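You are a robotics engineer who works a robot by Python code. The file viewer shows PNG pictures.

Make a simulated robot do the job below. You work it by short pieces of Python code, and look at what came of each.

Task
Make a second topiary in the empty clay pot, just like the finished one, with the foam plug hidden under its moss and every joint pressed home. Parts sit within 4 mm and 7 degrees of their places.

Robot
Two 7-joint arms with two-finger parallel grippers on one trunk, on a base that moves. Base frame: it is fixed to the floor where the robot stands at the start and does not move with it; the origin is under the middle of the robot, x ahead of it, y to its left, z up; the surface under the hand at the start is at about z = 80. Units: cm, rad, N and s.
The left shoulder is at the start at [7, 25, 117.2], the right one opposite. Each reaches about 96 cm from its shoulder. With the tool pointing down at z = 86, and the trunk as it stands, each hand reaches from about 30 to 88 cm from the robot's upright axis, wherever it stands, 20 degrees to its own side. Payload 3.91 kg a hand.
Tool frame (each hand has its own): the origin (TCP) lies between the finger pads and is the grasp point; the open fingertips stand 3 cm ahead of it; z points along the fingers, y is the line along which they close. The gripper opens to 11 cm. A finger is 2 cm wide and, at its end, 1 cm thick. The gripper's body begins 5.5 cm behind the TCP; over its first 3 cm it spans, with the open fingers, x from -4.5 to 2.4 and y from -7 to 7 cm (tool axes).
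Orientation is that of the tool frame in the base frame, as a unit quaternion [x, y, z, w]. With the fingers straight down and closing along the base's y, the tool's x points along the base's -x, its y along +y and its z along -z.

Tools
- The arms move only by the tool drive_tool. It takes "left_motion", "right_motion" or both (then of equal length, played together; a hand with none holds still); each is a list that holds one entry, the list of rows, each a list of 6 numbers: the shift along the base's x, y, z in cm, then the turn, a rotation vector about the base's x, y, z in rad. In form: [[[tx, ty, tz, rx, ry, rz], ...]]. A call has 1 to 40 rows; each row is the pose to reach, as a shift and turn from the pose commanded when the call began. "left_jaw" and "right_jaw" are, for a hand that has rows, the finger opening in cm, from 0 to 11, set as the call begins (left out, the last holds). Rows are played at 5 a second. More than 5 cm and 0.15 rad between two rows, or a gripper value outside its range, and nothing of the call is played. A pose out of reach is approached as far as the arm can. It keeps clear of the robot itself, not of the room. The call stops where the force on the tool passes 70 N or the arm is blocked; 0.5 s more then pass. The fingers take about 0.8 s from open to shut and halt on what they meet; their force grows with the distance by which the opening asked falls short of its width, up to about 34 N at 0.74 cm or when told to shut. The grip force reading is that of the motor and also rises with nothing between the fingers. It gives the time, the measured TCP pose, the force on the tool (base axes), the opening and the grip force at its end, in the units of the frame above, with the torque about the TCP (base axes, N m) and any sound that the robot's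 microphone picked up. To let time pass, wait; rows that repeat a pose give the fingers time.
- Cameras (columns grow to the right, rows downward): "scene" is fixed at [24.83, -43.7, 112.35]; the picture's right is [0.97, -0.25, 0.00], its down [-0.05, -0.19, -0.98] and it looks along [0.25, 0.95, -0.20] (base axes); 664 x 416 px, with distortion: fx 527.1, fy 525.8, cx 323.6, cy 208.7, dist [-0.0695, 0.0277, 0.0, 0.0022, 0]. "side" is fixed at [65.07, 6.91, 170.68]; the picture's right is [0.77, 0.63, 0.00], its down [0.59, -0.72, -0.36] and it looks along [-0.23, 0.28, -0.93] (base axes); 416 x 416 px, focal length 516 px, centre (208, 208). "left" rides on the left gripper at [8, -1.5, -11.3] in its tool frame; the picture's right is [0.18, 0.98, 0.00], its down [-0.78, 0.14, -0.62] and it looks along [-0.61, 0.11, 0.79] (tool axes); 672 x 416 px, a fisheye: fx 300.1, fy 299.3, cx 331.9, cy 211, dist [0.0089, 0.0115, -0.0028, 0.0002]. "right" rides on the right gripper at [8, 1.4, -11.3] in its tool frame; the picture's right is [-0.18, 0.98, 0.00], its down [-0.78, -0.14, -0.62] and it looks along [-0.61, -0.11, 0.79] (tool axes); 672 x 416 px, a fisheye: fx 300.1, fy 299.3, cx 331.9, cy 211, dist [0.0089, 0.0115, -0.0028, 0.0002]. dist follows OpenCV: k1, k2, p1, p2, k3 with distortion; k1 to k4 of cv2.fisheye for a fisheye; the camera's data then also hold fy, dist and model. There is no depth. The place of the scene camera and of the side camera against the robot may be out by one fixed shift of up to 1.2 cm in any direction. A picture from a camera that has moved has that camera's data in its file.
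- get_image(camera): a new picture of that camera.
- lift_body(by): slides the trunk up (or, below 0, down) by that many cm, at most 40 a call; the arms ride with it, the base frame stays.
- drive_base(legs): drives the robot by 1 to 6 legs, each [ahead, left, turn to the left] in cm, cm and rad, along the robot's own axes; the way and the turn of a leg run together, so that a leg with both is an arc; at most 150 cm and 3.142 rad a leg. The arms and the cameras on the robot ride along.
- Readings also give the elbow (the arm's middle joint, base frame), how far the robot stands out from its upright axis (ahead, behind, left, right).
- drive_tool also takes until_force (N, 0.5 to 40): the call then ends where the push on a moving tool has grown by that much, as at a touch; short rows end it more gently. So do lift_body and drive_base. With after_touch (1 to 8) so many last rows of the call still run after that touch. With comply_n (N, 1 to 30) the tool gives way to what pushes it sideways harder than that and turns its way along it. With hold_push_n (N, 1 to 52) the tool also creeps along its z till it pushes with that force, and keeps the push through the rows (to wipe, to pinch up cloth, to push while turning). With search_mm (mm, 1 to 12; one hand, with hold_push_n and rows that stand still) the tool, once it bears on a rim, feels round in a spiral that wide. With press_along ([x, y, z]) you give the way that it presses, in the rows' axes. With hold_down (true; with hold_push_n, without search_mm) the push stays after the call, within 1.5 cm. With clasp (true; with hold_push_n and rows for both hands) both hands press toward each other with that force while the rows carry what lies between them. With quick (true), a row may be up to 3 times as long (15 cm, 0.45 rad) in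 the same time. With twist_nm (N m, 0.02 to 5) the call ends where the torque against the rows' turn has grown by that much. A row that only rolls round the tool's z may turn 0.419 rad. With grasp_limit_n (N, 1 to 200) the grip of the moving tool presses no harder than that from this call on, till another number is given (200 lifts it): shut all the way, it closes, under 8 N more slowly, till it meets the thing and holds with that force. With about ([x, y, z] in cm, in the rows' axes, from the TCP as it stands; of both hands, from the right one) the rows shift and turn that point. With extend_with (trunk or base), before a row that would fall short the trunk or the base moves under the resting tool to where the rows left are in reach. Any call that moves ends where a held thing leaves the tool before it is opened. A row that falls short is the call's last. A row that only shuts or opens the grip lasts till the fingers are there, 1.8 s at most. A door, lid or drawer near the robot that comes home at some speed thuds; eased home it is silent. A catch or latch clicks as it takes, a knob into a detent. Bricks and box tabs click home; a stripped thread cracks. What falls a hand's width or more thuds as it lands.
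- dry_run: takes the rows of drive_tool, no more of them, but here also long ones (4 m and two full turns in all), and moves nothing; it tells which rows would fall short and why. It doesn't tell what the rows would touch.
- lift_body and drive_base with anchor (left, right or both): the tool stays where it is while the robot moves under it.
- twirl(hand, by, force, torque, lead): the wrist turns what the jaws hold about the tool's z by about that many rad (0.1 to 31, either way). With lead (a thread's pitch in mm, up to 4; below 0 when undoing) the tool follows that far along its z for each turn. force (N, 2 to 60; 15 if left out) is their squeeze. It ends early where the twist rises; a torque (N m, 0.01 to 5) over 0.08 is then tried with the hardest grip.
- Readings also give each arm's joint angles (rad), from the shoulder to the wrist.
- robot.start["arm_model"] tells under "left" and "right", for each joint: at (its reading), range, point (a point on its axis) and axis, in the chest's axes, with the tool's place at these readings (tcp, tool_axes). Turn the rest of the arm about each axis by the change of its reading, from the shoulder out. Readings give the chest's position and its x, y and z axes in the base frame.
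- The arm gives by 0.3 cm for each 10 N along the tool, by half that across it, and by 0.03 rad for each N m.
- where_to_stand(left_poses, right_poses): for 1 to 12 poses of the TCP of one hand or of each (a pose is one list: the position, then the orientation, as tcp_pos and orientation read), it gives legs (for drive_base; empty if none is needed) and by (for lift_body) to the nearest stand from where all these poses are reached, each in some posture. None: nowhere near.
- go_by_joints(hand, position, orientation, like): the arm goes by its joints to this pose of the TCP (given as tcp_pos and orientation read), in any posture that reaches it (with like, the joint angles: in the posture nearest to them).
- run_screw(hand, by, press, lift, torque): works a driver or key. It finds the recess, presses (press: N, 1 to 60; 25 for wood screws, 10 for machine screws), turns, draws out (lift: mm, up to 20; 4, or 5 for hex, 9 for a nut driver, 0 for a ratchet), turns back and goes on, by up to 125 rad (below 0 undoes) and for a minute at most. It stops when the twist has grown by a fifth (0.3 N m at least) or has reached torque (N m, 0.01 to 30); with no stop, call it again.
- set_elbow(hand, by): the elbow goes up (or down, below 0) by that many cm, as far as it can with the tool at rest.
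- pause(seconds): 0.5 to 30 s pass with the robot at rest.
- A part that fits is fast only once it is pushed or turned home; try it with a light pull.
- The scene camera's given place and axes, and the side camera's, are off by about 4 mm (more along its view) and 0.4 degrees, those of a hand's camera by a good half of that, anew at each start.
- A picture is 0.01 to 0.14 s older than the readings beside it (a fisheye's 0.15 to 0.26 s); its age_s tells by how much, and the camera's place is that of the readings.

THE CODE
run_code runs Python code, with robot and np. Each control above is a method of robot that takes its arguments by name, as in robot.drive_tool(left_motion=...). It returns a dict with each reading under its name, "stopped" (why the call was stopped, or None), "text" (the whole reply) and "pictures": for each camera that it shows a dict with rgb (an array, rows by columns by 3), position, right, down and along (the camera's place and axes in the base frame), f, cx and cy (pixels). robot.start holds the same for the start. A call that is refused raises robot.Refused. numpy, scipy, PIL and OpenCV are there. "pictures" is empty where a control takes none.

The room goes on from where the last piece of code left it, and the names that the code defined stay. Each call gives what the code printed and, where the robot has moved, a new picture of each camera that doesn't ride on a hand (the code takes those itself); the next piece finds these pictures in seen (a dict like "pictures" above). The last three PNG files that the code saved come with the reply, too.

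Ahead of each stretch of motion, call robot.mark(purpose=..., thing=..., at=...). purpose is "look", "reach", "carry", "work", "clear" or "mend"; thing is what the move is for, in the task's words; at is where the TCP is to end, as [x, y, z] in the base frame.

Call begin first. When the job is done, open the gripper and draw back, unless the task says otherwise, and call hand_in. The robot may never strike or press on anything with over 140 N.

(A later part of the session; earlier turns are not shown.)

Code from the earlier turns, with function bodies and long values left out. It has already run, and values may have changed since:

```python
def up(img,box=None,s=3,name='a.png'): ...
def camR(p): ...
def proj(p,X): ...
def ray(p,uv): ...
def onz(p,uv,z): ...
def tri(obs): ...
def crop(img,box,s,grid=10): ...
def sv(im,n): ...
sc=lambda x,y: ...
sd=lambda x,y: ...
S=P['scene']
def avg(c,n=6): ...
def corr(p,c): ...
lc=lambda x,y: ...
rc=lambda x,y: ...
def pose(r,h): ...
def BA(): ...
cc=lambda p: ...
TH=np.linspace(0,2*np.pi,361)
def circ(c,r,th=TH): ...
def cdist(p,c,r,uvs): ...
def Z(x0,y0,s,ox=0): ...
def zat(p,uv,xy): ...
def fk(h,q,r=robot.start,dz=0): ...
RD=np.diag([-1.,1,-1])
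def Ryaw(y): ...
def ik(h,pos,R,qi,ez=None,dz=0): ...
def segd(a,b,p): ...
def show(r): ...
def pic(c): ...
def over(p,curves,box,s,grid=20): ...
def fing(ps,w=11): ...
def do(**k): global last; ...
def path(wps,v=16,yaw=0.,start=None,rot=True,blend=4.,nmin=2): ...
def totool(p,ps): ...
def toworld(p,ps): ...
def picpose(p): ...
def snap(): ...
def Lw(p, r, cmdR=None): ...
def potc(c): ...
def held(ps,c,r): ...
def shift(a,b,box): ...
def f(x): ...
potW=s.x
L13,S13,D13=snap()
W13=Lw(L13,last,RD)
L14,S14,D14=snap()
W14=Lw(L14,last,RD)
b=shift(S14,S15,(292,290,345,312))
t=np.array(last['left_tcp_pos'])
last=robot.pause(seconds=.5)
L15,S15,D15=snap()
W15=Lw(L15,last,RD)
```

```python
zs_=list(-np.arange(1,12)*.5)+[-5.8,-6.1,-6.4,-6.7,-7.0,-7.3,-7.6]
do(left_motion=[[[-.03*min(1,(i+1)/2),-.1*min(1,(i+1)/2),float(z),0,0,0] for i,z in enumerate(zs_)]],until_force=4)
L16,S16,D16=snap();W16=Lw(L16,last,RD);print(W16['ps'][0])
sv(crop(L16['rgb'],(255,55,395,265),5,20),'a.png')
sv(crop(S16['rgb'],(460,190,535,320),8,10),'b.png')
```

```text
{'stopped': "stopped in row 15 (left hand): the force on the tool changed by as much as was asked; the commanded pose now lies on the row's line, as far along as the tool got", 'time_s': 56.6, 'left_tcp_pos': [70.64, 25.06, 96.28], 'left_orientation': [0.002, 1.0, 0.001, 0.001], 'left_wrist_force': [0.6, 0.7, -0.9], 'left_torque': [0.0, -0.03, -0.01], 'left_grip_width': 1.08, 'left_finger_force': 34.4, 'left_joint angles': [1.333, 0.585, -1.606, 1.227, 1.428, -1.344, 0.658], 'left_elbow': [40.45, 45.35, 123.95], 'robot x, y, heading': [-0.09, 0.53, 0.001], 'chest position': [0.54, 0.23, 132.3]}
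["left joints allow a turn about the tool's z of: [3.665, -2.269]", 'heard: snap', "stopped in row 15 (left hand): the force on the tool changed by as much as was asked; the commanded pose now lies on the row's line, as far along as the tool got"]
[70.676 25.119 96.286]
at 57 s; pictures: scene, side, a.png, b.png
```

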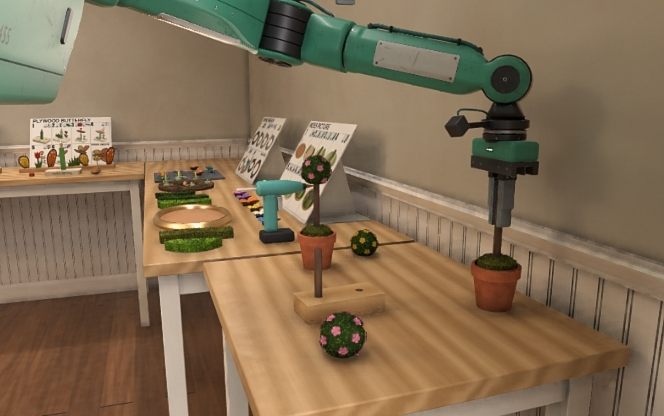

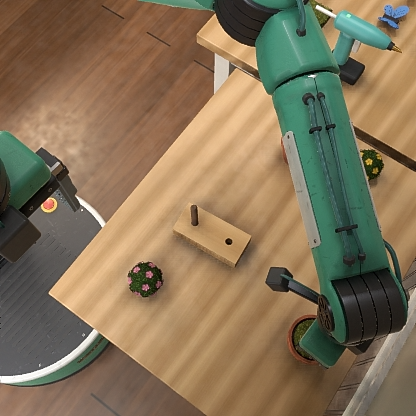

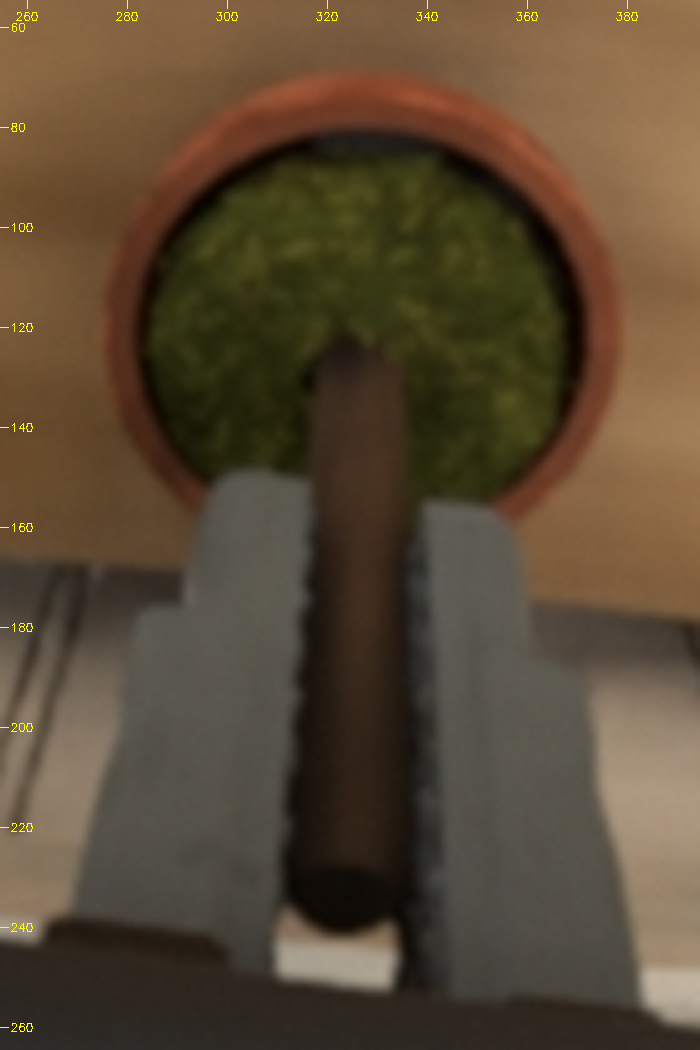

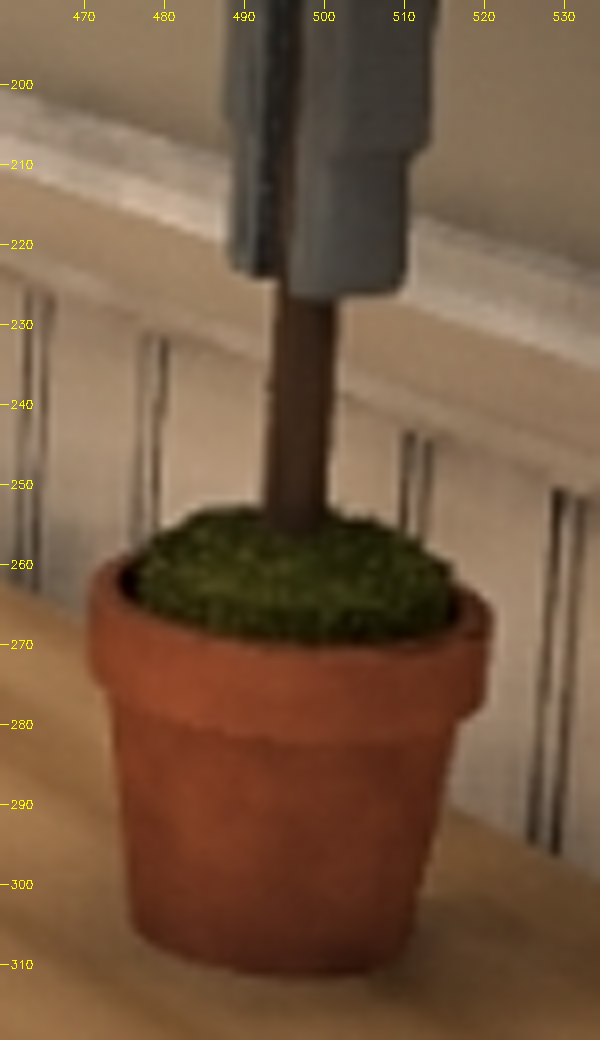

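```python
robot.mark(purpose='work',thing='long stem',at=[70.65,25.1,96.25])
do(left_motion=[[[0,0,z,0,0,0] for z in (-.25,-.5,-.7,-.7)]])
L17=pic('left')
do(left_motion=[[[0,0,z,0,0,0] for z in (.35,.7,.85,.95,.95,.95,.95)]])
L18,S18,D18=snap()
print(shift(S16,S18,(465,262,525,315)),shift(S16,S18,(485,195,520,230)),shift(L16,L18,(270,65,385,120)),shift(L16,L18,(300,225,345,250)))
sv(np.hstack([crop(p['rgb'],(255,55,395,265),4,20) for p in (L16,L18)]),'a.png')
sv(np.hstack([crop(p['rgb'],(460,190,535,320),8,10) for p in (S16,S18)]),'b.png')
```

```text
{'stopped': None, 'time_s': 57.5, 'left_tcp_pos': [70.65, 25.05, 96.27], 'left_orientation': [0.002, 1.0, 0.001, 0.001], 'left_wrist_force': [-0.6, 1.9, 11.3], 'left_torque': [0.1, 0.18, -0.03], 'left_grip_width': 1.08, 'left_finger_force': 33.9, 'left_joint angles': [1.33, 0.579, -1.602, 1.215, 1.428, -1.346, 0.651], 'left_elbow': [40.46, 45.26, 124.07], 'robot x, y, heading': [-0.09, 0.53, 0.001], 'chest position': [0.44, 0.04, 132.43]}
["left joints allow a turn about the tool's z of: [3.491, -2.269]"]
{'stopped': None, 'time_s': 59.0, 'left_tcp_pos': [70.73, 25.07, 96.49], 'left_orientation': [0.002, 1.0, 0.001, 0.002], 'left_wrist_force': [-0.2, 0.0, -2.5], 'left_mean force': [-0.04, -0.29, -2.88], 'left_torque': [0.01, -0.04, 0.01], 'left_grip_width': 1.08, 'left_finger_force': 34.1, 'left_joint angles': [1.333, 0.586, -1.6, 1.229, 1.426, -1.349, 0.658], 'left_elbow': [40.53, 45.12, 124.07], 'robot x, y, heading': [-0.09, 0.53, 0.001], 'chest position': [0.61, 0.22, 132.22]}
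["left joints allow a turn about the tool's z of: [3.665, -2.269]"]
(array([ 0.066, -1.005]), 0.9894185311149525) (array([-0.014, -1.164]), 0.9927298827147358) (array([ 0.017, -0.118]), 0.998494949202064) (array([ 0.078, -0.491]), 0.9957290439247931)
at 59 s; pictures: scene, side, a.png, b.png
```

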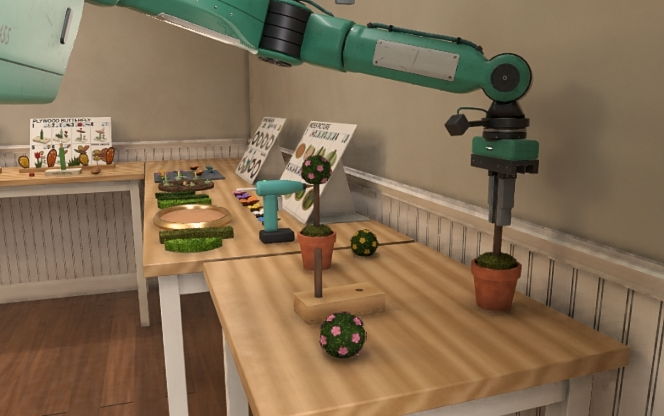

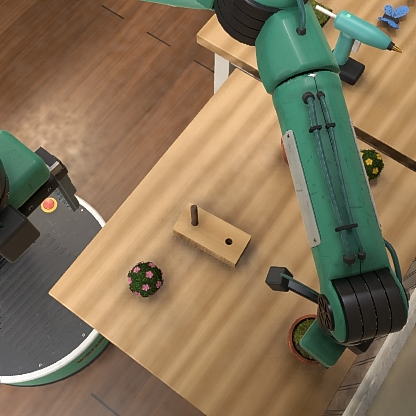

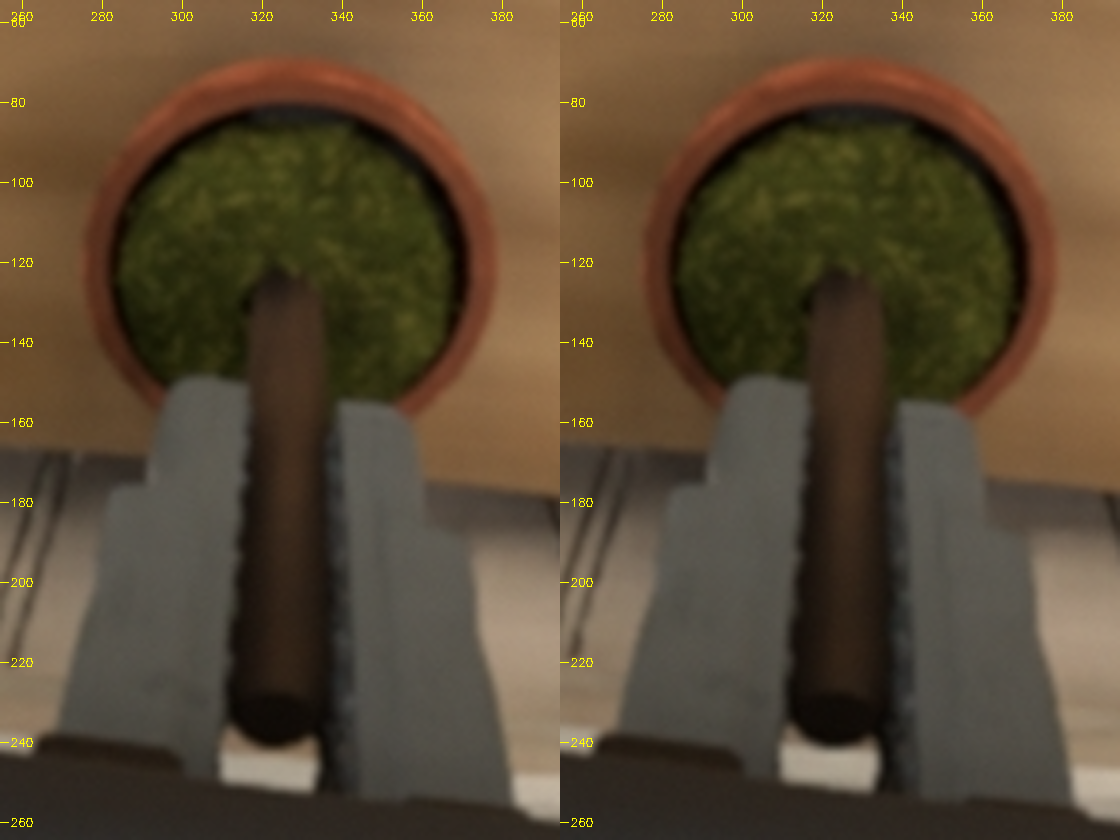

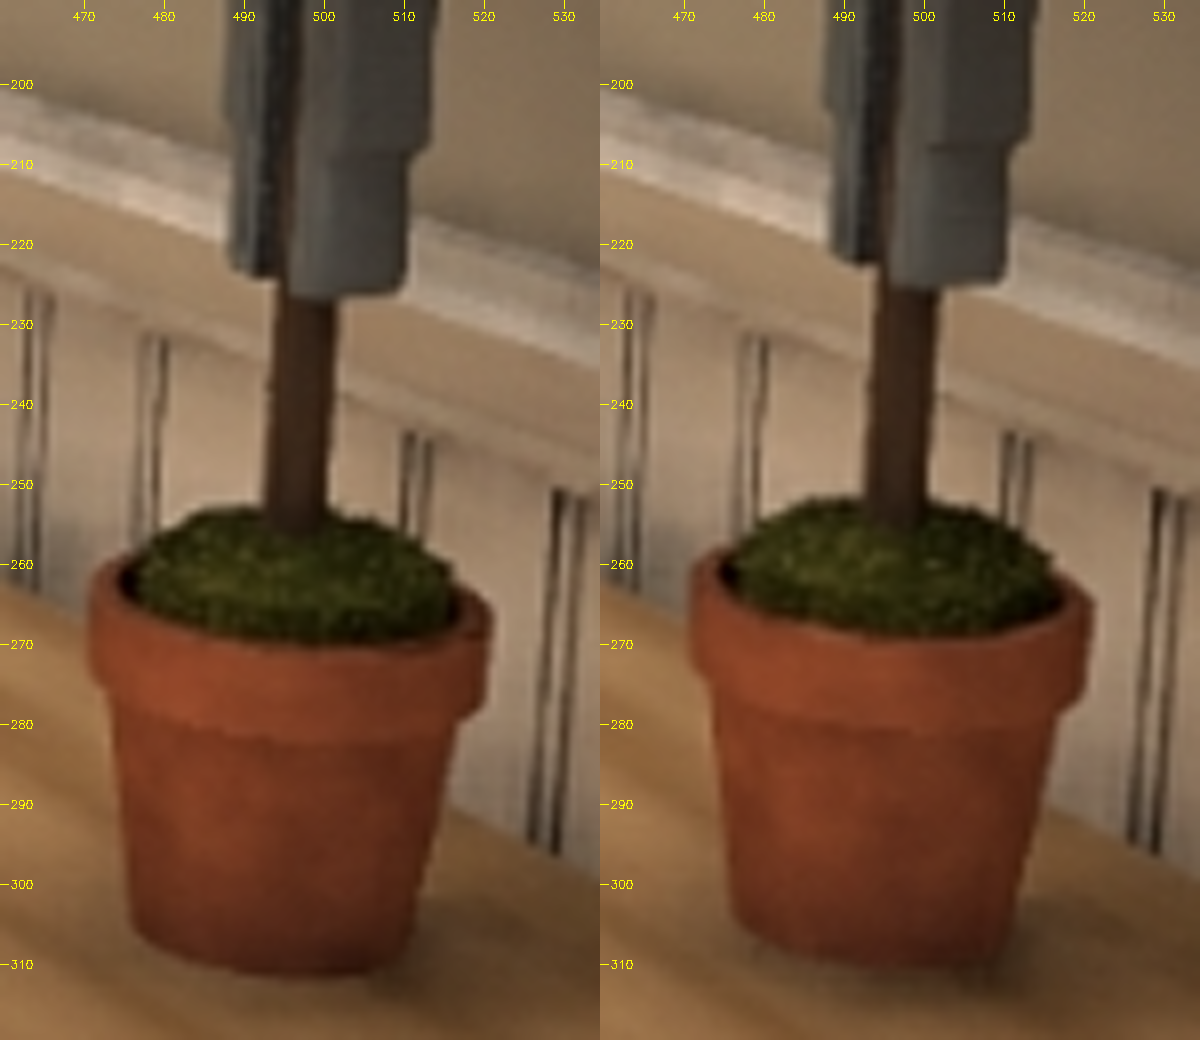

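```python
do(left_motion=[[[0,0,z,0,0,0] for z in (-.15,-.3,-.36)]])
rstem=last
robot.mark(purpose='clear',thing='long stem',at=[70.7,25.1,103.5])
do(left_motion=[[[0,0,0,0,0,0]]],left_jaw=3.0)
L19,S19,D19=snap()
assert last['left_grip_width']>2.2
robot.mark(purpose='reach',thing='ball with pink flowers',at=[42.85,16.2,83.9])
t=np.array(last['left_tcp_pos'])
rows=path([(t[0],t[1],106),(42.85,16.22,90.3)],v=16,blend=5)
print(np.array(rows[0])[:,:3]+t)
do(left_motion=rows,left_jaw=7.2)
last=robot.pause(seconds=.5)
L20,S20,D20=snap();W20=Lw(L20,last,RD);print(W20['ps']);r20=last
def sph(p,c,r):
    c=np.array(c,float);o=p['position'];d=c-o;Ld=np.linalg.norm(d);d/=Ld
    u=np.cross(d,[0,1,.01]);u/=np.linalg.norm(u);v=np.cross(d,u)
    return c-d*r*r/Ld+r*np.sqrt(1-(r/Ld)**2)*(np.outer(np.cos(TH),u)+np.outer(np.sin(TH),v))
sv(over(W20,[sph(W20,(42.85,16.22,82.4),2.85)],(240,60,410,220),6,20),'a.png')
sv(over(S20,[circ((70.68,25.12,98.7),.58),circ((70.68,25.12,88.4),.58)],(460,180,535,320),7,10),'b.png')
```

```text
{'stopped': None, 'time_s': 59.7, 'left_tcp_pos': [70.81, 24.99, 96.28], 'left_orientation': [0.002, 1.0, 0.0, 0.002], 'left_wrist_force': [-0.2, 0.4, -0.1], 'left_torque': [0.01, 0.07, -0.01], 'left_grip_width': 1.08, 'left_finger_force': 33.9, 'left_joint angles': [1.33, 0.583, -1.599, 1.223, 1.424, -1.346, 0.656], 'left_elbow': [40.41, 45.19, 123.51], 'robot x, y, heading': [-0.09, 0.53, 0.001], 'chest position': [0.59, 0.22, 132.22]}
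["left joints allow a turn about the tool's z of: [3.665, -2.269]"]
{'stopped': None, 'time_s': 60.3, 'left_tcp_pos': [70.77, 25.06, 96.11], 'left_orientation': [0.002, 1.0, 0.0, 0.001], 'left_wrist_force': [-1.3, -0.1, 0.8], 'left_mean force': [0.3, -0.08, -0.23], 'left_torque': [0.0, 0.03, 0.0], 'left_grip_width': 2.99, 'left_finger_force': 0.0, 'left_joint angles': [1.326, 0.583, -1.599, 1.22, 1.426, -1.346, 0.653], 'left_elbow': [40.5, 45.44, 123.93], 'robot x, y, heading': [-0.09, 0.53, 0.001], 'chest position': [0.58, 0.21, 132.22]}
["left joints allow a turn about the tool's z of: [3.665, -2.269]"]
[[ 70.77   25.06   96.496]
 [ 70.77   25.06   97.621]
 [ 70.77   25.06   99.486]
 [ 70.701  25.038 102.087]
 [ 69.058  24.518 104.382]
 [ 66.238  23.625 103.452]
 [ 63.597  22.789 101.966]
 [ 60.955  21.952 100.481]
 [ 58.313  21.116  98.995]
 [ 55.672  20.28   97.51 ]
 [ 53.03   19.443  96.025]
 [ 50.389  18.607  94.539]
 [ 47.77   17.778  93.066]
 [ 45.608  17.093  91.851]
 [ 44.067  16.605  90.984]
 [ 43.148  16.314  90.467]
 [ 42.85   16.22   90.3  ]]
{'stopped': None, 'time_s': 64.1, 'left_tcp_pos': [42.8, 15.96, 90.39], 'left_orientation': [0.003, 1.0, 0.0, 0.001], 'left_wrist_force': [-0.3, 0.2, -0.5], 'left_torque': [-0.02, -0.01, -0.01], 'left_grip_width': 7.22, 'left_finger_force': 0.1, 'left_joint angles': [1.154, 0.754, -1.751, 2.066, 1.063, -1.325, 1.4], 'left_elbow': [34.98, 50.82, 119.58], 'robot x, y, heading': [-0.09, 0.53, 0.001], 'chest position': [0.48, 0.24, 132.28]}
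["left joints allow a turn about the tool's z of: [4.712, -1.745]"]
(array([42.814, 16.129, 90.43 ]), array([[-1.   ,  0.004,  0.001],
       [ 0.004,  1.   ,  0.   ],
       [-0.001,  0.   , -1.   ]]))
at 65 s; pictures: scene, side, a.png, b.png
```

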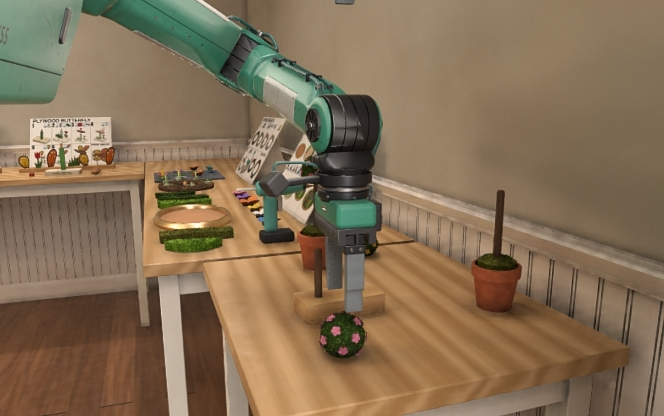

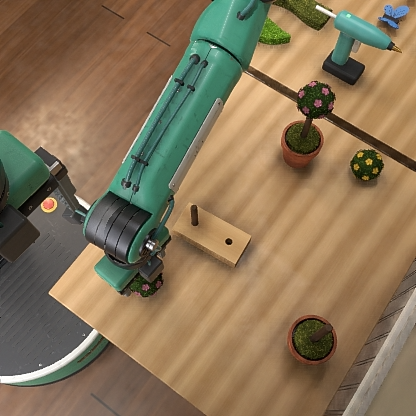

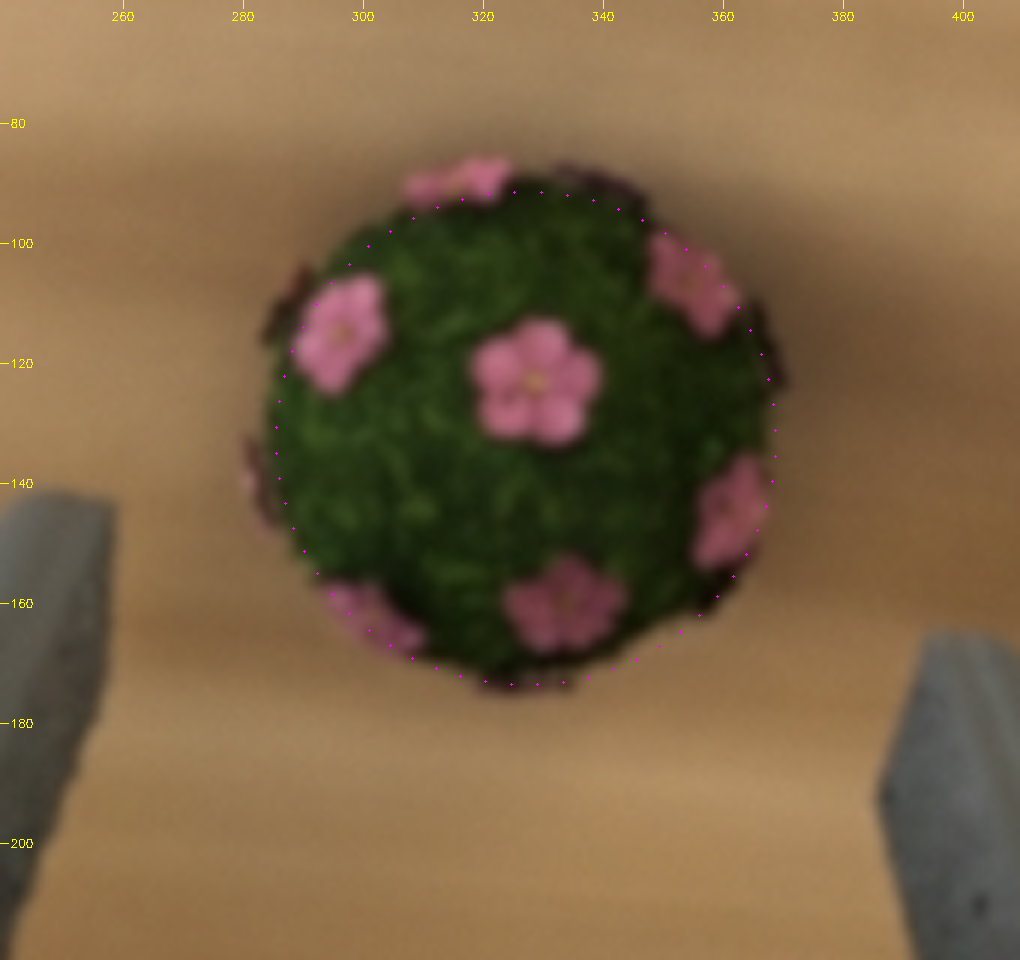

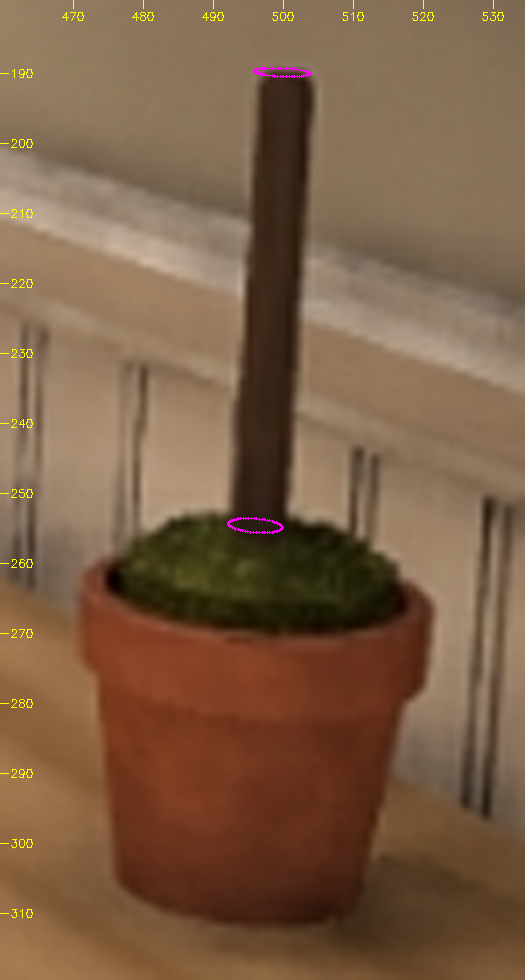

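```python
do(left_motion=path([(42.70,16.09,83.9)],v=8,start=W20['ps'][0],rot=False))
last=robot.pause(seconds=.5)
L21,S21,D21=snap();W21=Lw(L21,last,RD);print(W21['ps']);r21=last
t=W21['ps'][0]
sv(over(W21,[sph(W21,(t[0],t[1],82.4),2.85)],(230,100,420,260),6,20),'a.png')
sv(over(S21,[fing(W21['ps'],7.2),sph(cc(S21),(t[0],t[1],82.4),2.85)],(305,280,385,370),9,10),'b.png')
```

```text
{'stopped': None, 'time_s': 66.2, 'left_tcp_pos': [42.76, 16.15, 83.97], 'left_orientation': [0.003, 1.0, 0.0, 0.001], 'left_wrist_force': [-0.3, 0.9, 0.4], 'left_torque': [0.02, -0.02, 0.02], 'left_grip_width': 7.22, 'left_finger_force': 0.0, 'left_joint angles': [1.066, 0.712, -1.799, 1.946, 0.972, -1.229, 1.382], 'left_elbow': [34.8, 49.69, 116.64], 'robot x, y, heading': [-0.09, 0.53, 0.001], 'chest position': [0.47, 0.24, 132.28]}
["left joints allow a turn about the tool's z of: [4.712, -2.967]"]
(array([42.737, 16.225, 83.95 ]), array([[-1.   ,  0.004,  0.002],
       [ 0.004,  1.   , -0.   ],
       [-0.002, -0.   , -1.   ]]))
at 67 s; pictures: scene, side, a.png, b.png
```

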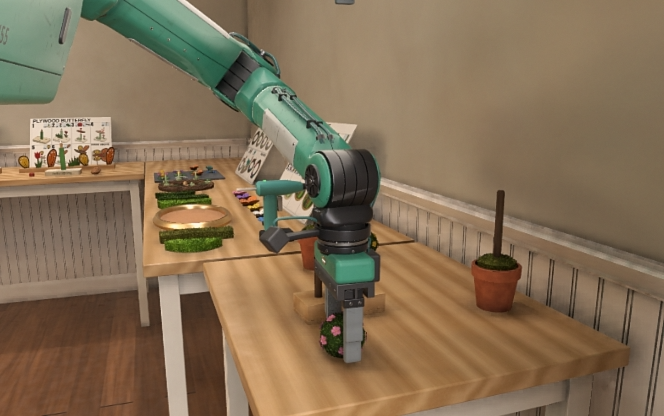

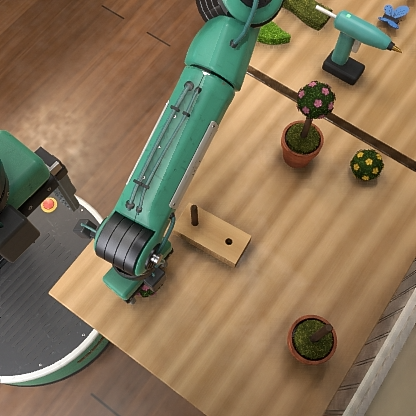

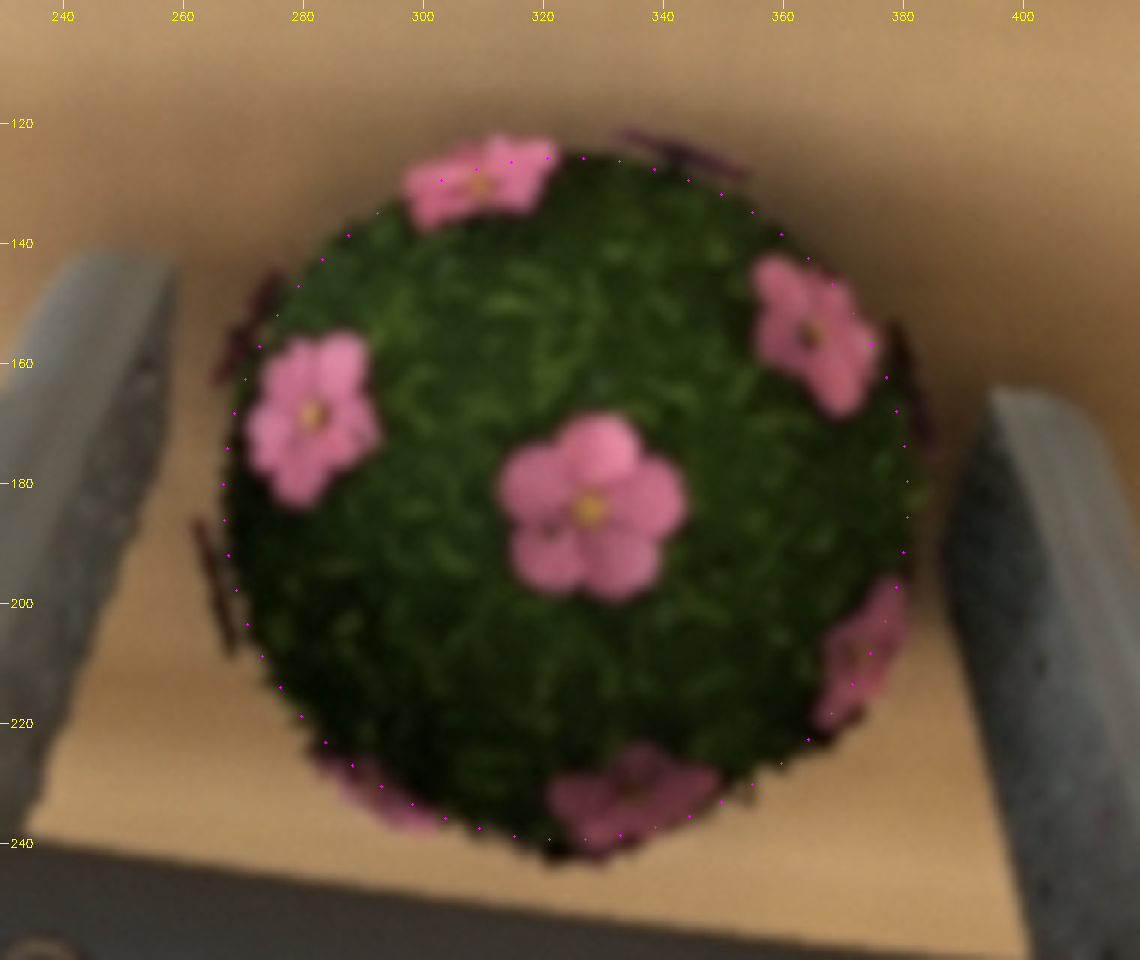

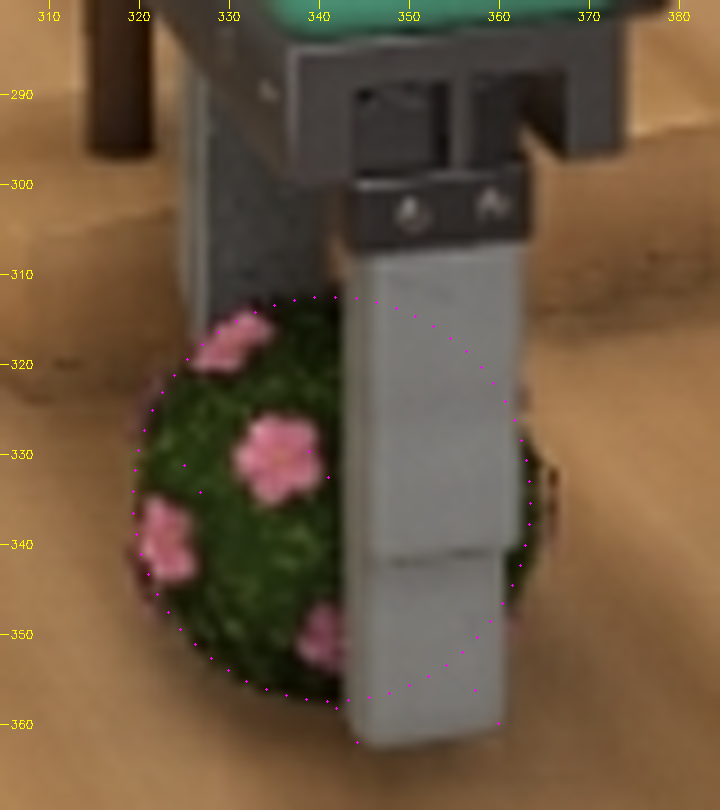

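```python
do(left_motion=[[[0,0,0,0,0,0]]],left_jaw=0,grasp_limit_n=25)
L22=pic('left');b=shift(L21,L22,(305,160,350,205));print(b)
assert 5.0<last['left_grip_width']<6.2 and np.abs(b[0]).max()<5
robot.mark(purpose='carry',thing='ball with pink flowers',at=[70.75,25.1,100.9])
rows=path([(43.0,16.3,92),(62,22.3,105.6),(70.72,25.08,104.3)],v=16,blend=6,start=W21['ps'][0],rot=False)
do(left_motion=rows)
last=robot.pause(seconds=.5)
L23,S23,D23=snap();W23=Lw(L23,last,RD);print(W23['ps']);r23=last
print(shift(L22,L23,(305,160,350,205)))
t,R=W23['ps'];bc=t+R@[0,0,1.55]
potW[:2]=[70.75,25.1]
sv(over(W23,[sph(W23,bc,2.85),circ(potW[:3]-[0,0,.1],potW[3]),circ(potW[:3],potW[4]),circ((70.75,25.1,88.4),.58)],(245,40,405,255),5,20),'a.png')
sv(over(S23,[fing(W23['ps'],5.6),sph(cc(S23),bc,2.85),circ((bc[0],bc[1],98.7),.58),circ((bc[0],bc[1],95),.58)],(465,125,540,235),9,10),'b.png')
```

```text
{'stopped': None, 'time_s': 68.1, 'left_tcp_pos': [42.73, 16.12, 84.0], 'left_orientation': [-0.001, 1.0, 0.002, 0.001], 'left_wrist_force': [-0.3, 0.7, -0.6], 'left_mean force': [-0.31, 0.01, -0.2], 'left_torque': [-0.03, 0.0, -0.02], 'left_grip_width': 5.42, 'left_finger_force': 20.5, 'left_joint angles': [1.065, 0.71, -1.798, 1.948, 0.972, -1.234, 1.393], 'left_elbow': [34.8, 49.69, 116.64], 'robot x, y, heading': [-0.09, 0.53, 0.001], 'chest position': [0.48, 0.24, 132.28]}
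["left joints allow a turn about the tool's z of: [4.712, -2.967]"]
(array([0.223, 0.74 ]), 0.9931372827374596)
{'stopped': None, 'time_s': 72.0, 'left_tcp_pos': [70.58, 24.98, 104.24], 'left_orientation': [-0.001, 1.0, 0.002, 0.001], 'left_wrist_force': [0.6, 0.9, 0.1], 'left_torque': [0.03, 0.0, 0.0], 'left_grip_width': 5.42, 'left_finger_force': 19.6, 'left_joint angles': [1.438, 0.618, -1.576, 1.299, 1.482, -1.463, 0.689], 'left_elbow': [40.51, 46.44, 128.0], 'robot x, y, heading': [-0.09, 0.53, 0.001], 'chest position': [0.62, 0.13, 132.24]}
["left joints allow a turn about the tool's z of: [3.665, -2.269]"]
(array([ 70.614,  25.022, 104.221]), array([[-1.   , -0.001,  0.   ],
       [-0.001,  1.   ,  0.003],
       [-0.   ,  0.003, -1.   ]]))
(array([-0.468,  0.178]), 0.979440498434072)
at 72 s; pictures: scene, side, a.png, b.png
```

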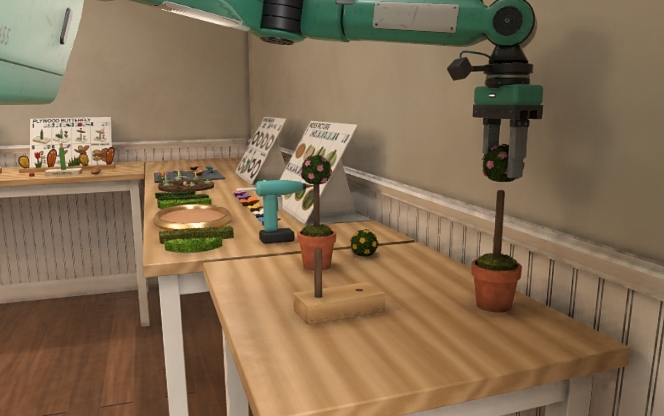

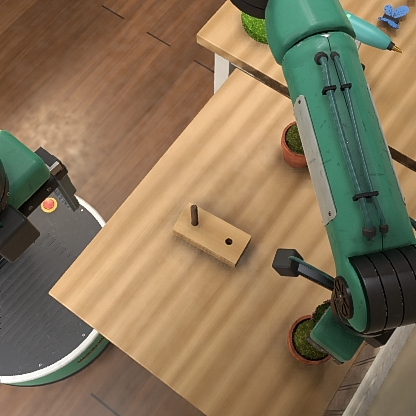

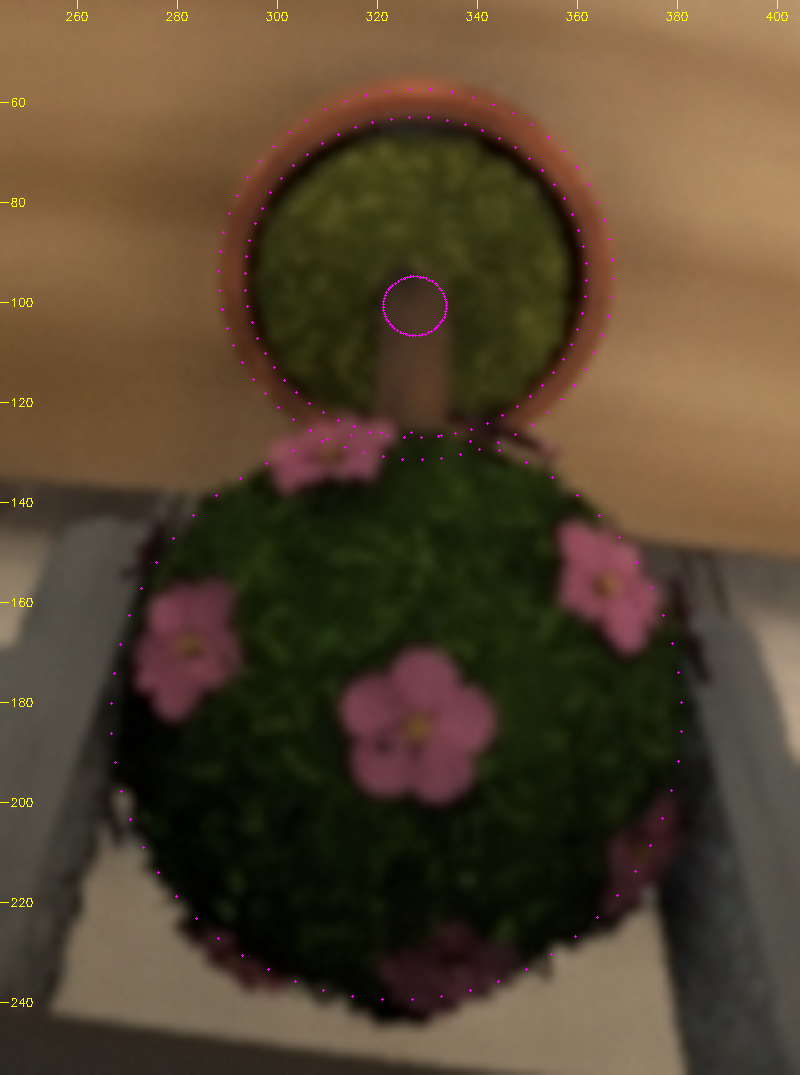

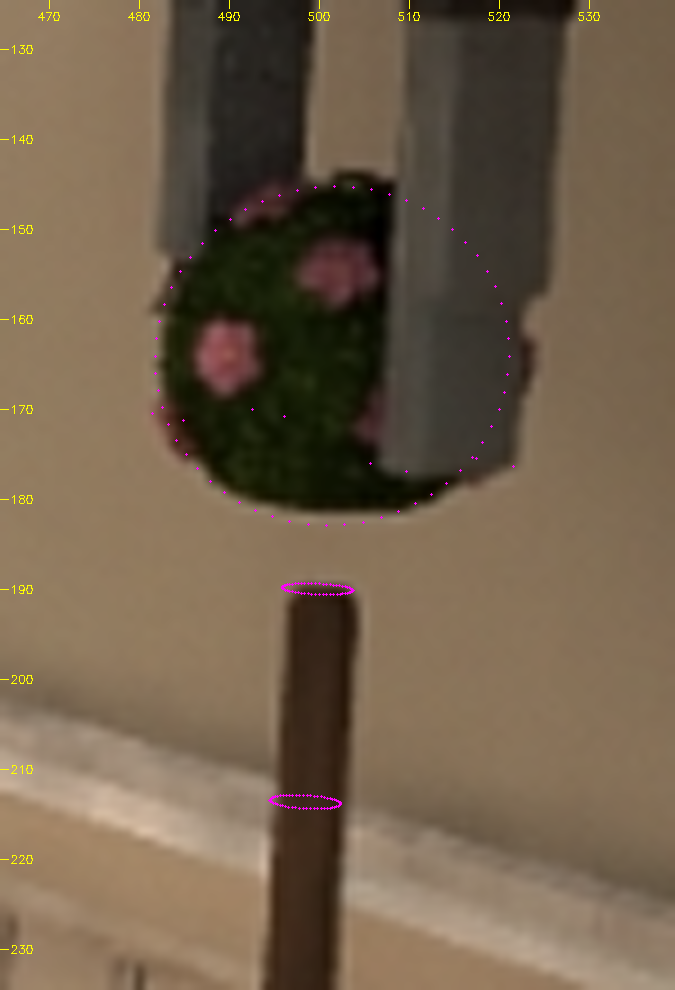

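```python
zs_=[-.5,-1.0,-1.3,-1.6,-1.9,-2.2,-2.5,-2.8,-3.1,-3.4,-3.7,-4.0,-4.3]
do(left_motion=[[[.03*min(1,(i+1)/2),.04*min(1,(i+1)/2),float(z),0,0,0] for i,z in enumerate(zs_)]],until_force=4)
L24,S24,D24=snap();W24=Lw(L24,last,RD);print(W24['ps'][0])
print(shift(L23,L24,(305,160,350,205)),shift(S23,S24,(465,262,525,315)))
sv(crop(L24['rgb'],(245,40,405,255),5,20),'a.png')
sv(over(S24,[sph(cc(S24),(70.75,25.1,99.35),2.85)],(460,140,540,320),6,10),'b.png')
```

```text
{'stopped': "stopped in row 12 (left hand): the force on the tool changed by as much as was asked; the commanded pose now lies on the row's line, as far along as the tool got", 'time_s': 75.5, 'left_tcp_pos': [70.72, 24.98, 100.71], 'left_orientation': [-0.002, 1.0, 0.0, -0.001], 'left_wrist_force': [-0.2, -0.3, -1.6], 'left_torque': [-0.09, 0.09, -0.08], 'left_grip_width': 5.42, 'left_finger_force': 20.2, 'left_joint angles': [1.386, 0.606, -1.578, 1.271, 1.456, -1.417, 0.677], 'left_elbow': [40.49, 46.08, 125.85], 'robot x, y, heading': [-0.09, 0.53, 0.001], 'chest position': [0.64, 0.14, 132.24]}
["left joints allow a turn about the tool's z of: [3.665, -2.269]", 'heard: snap', "stopped in row 12 (left hand): the force on the tool changed by as much as was asked; the commanded pose now lies on the row's line, as far along as the tool got"]
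[ 70.757  25.044 100.73 ]
(array([-0.026, -0.047]), 0.9969305376626533) (array([-0.279, -0.095]), 0.9978326306229757)
at 75 s; pictures: scene, side, a.png, b.png
```

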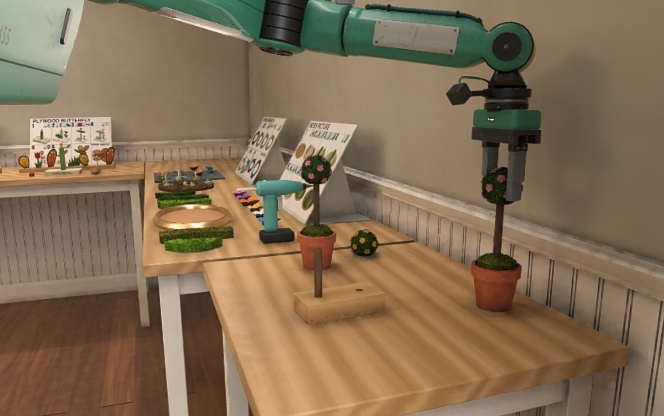

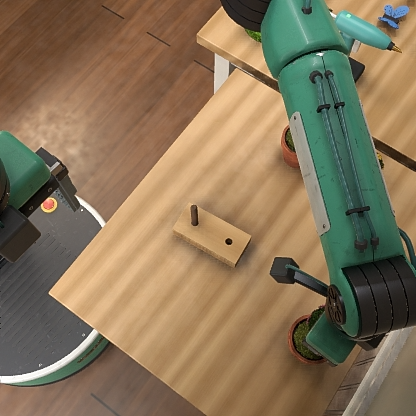

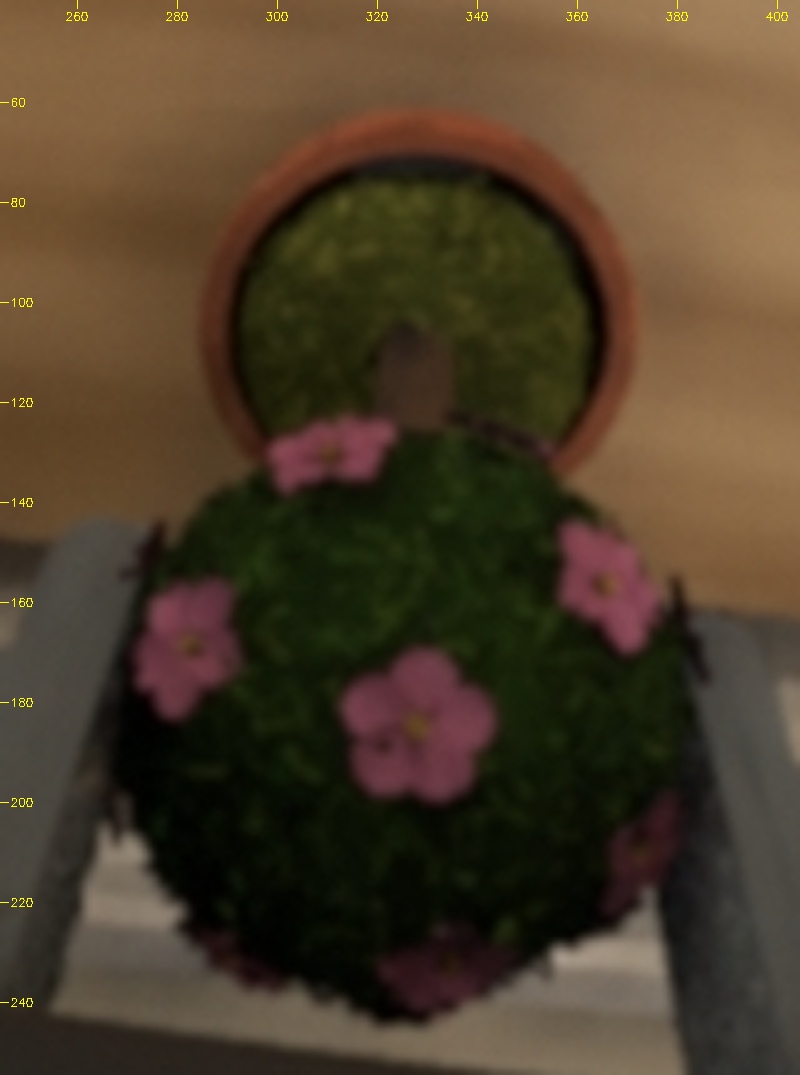

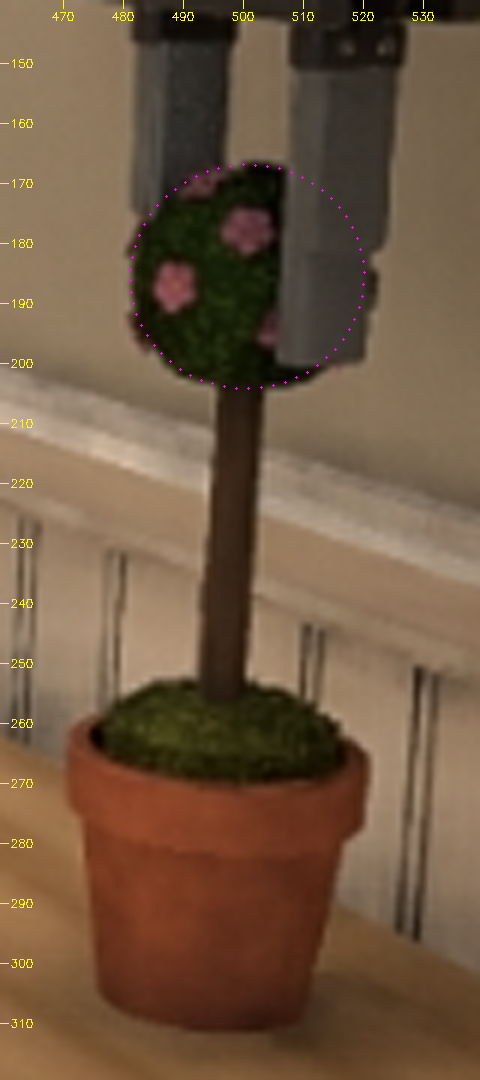

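```python
robot.mark(purpose='work',thing='ball with pink flowers',at=[70.72,25.0,100.7])
do(left_motion=[[[0,0,z,0,0,0] for z in (-.25,-.5,-.7,-.7)]])
do(left_motion=[[[0,0,z,0,0,0] for z in (.35,.7,.82,.92,.92,.92,.92)]])
L25,S25,D25=snap()
print(shift(S24,S25,(465,262,525,315)),shift(S24,S25,(480,150,525,205)),shift(L24,L25,(280,58,378,115)),shift(L24,L25,(305,160,350,205)))
```

```text
{'stopped': None, 'time_s': 76.3, 'left_tcp_pos': [70.73, 25.03, 100.69], 'left_orientation': [-0.002, 1.0, 0.0, 0.001], 'left_wrist_force': [-0.4, 1.6, 11.6], 'left_torque': [-0.09, 0.06, 0.01], 'left_grip_width': 5.42, 'left_finger_force': 20.6, 'left_joint angles': [1.382, 0.604, -1.574, 1.264, 1.452, -1.414, 0.674], 'left_elbow': [40.47, 46.16, 125.93], 'robot x, y, heading': [-0.09, 0.53, 0.001], 'chest position': [0.44, 0.12, 132.31]}
["left joints allow a turn about the tool's z of: [3.665, -2.269]"]
{'stopped': None, 'time_s': 77.8, 'left_tcp_pos': [70.81, 25.0, 100.91], 'left_orientation': [-0.002, 1.0, 0.002, 0.0], 'left_wrist_force': [-0.3, 0.5, -2.8], 'left_mean force': [0.04, -0.1, -3.22], 'left_torque': [-0.02, 0.03, -0.02], 'left_grip_width': 5.42, 'left_finger_force': 20.4, 'left_joint angles': [1.386, 0.606, -1.574, 1.272, 1.45, -1.422, 0.679], 'left_elbow': [40.53, 45.87, 126.04], 'robot x, y, heading': [-0.09, 0.53, 0.001], 'chest position': [0.76, 0.2, 132.26]}
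["left joints allow a turn about the tool's z of: [3.665, -2.269]"]
(array([-0.252, -1.013]), 0.9910142231029283) (array([ 0.26 , -1.202]), 0.9907998922047262) (array([ 0.389, -0.546]), 0.9939118325051739) (array([0.42 , 0.558]), 0.9885631571223963)
at 78 s; pictures: scene, side
```

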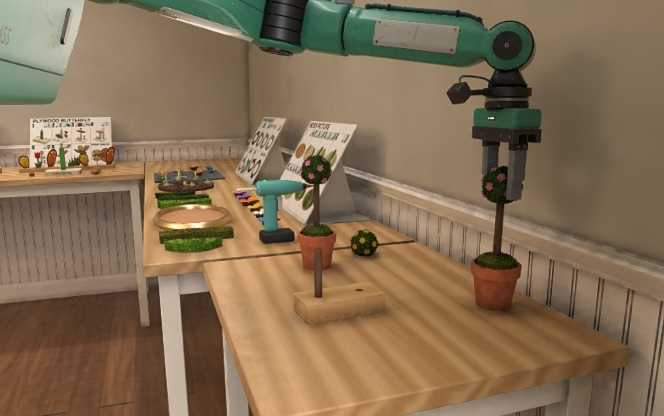

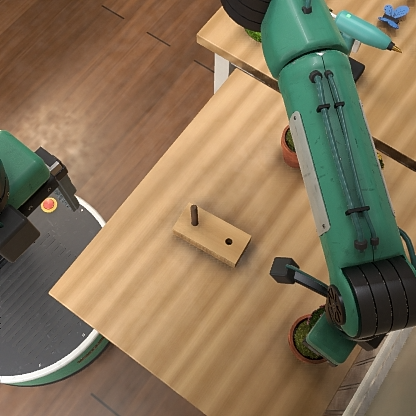

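```python
do(left_motion=[[[0,0,z,0,0,0] for z in (-.15,-.28,-.34)]])
robot.mark(purpose='clear',thing='second topiary',at=[57,29,111])
do(left_motion=[[[0,0,0,0,0,0]]],left_jaw=9.0)
assert last['left_grip_width']>6.8
t=np.array(last['left_tcp_pos'])
do(left_motion=path([(t[0],t[1],110),(57,29,111)],v=15,blend=5))
last=robot.pause(seconds=.5)
L26,S26,D26=snap()
print(shift(S,S26,(465,272,525,315)),shift(S,S26,(295,152,338,245)),shift(S,S26,(292,295,345,312)))
sv(over(S26,[sph(cc(S26),(70.75,25.1,99.35),2.85),sph(cc(S26),(48.8,53.5,99.35),2.85),circ((70.75,25.1,88.35),.58),circ((48.8,53.5,88.35),.58)],(285,140,540,330),5,20),'a.png')
sv(crop(D26['rgb'],(270,280,380,380),8,20),'b.png')
sv(L26['rgb'],'c.png')
```

```text
{'stopped': None, 'time_s': 78.7, 'left_tcp_pos': [70.77, 25.05, 100.75], 'left_orientation': [-0.002, 1.0, 0.001, 0.0], 'left_wrist_force': [0.0, 0.0, 3.0], 'left_torque': [-0.07, 0.04, -0.04], 'left_grip_width': 5.42, 'left_finger_force': 20.2, 'left_joint angles': [1.382, 0.604, -1.573, 1.269, 1.449, -1.421, 0.677], 'left_elbow': [39.98, 46.27, 125.75], 'robot x, y, heading': [-0.09, 0.53, 0.001], 'chest position': [0.51, 0.06, 132.28]}
["left joints allow a turn about the tool's z of: [3.665, -2.269]"]
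{'stopped': None, 'time_s': 79.5, 'left_tcp_pos': [70.71, 24.97, 100.64], 'left_orientation': [-0.002, 1.0, 0.001, -0.001], 'left_wrist_force': [0.5, 0.8, 0.3], 'left_mean force': [0.03, -0.22, 0.69], 'left_torque': [-0.02, 0.0, -0.01], 'left_grip_width': 9.03, 'left_finger_force': 0.1, 'left_joint angles': [1.381, 0.606, -1.573, 1.269, 1.45, -1.419, 0.677], 'left_elbow': [40.44, 46.3, 125.64], 'robot x, y, heading': [-0.09, 0.53, 0.001], 'chest position': [0.52, 0.05, 132.27]}
["left joints allow a turn about the tool's z of: [3.665, -2.269]"]
{'stopped': None, 'time_s': 81.8, 'left_tcp_pos': [57.14, 29.06, 111.18], 'left_orientation': [0.002, 1.0, 0.0, 0.002], 'left_wrist_force': [0.1, -0.1, 0.5], 'left_torque': [0.0, 0.0, -0.01], 'left_grip_width': 9.03, 'left_finger_force': 0.0, 'left_joint angles': [1.494, 0.953, -1.522, 1.847, 1.517, -1.567, 0.887], 'left_elbow': [31.79, 56.48, 130.6], 'robot x, y, heading': [-0.09, 0.53, 0.001], 'chest position': [0.54, 0.18, 132.26]}
["left joints allow a turn about the tool's z of: [3.84, -2.094]"]
(array([-0.315, -0.19 ]), 0.9851066214624667) (array([ 0.029, -0.03 ]), 0.9962953974326576) (array([-0.067,  0.612]), 0.9403175907515215)
at 82 s; pictures: scene, side, a.png, b.png, c.png
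```

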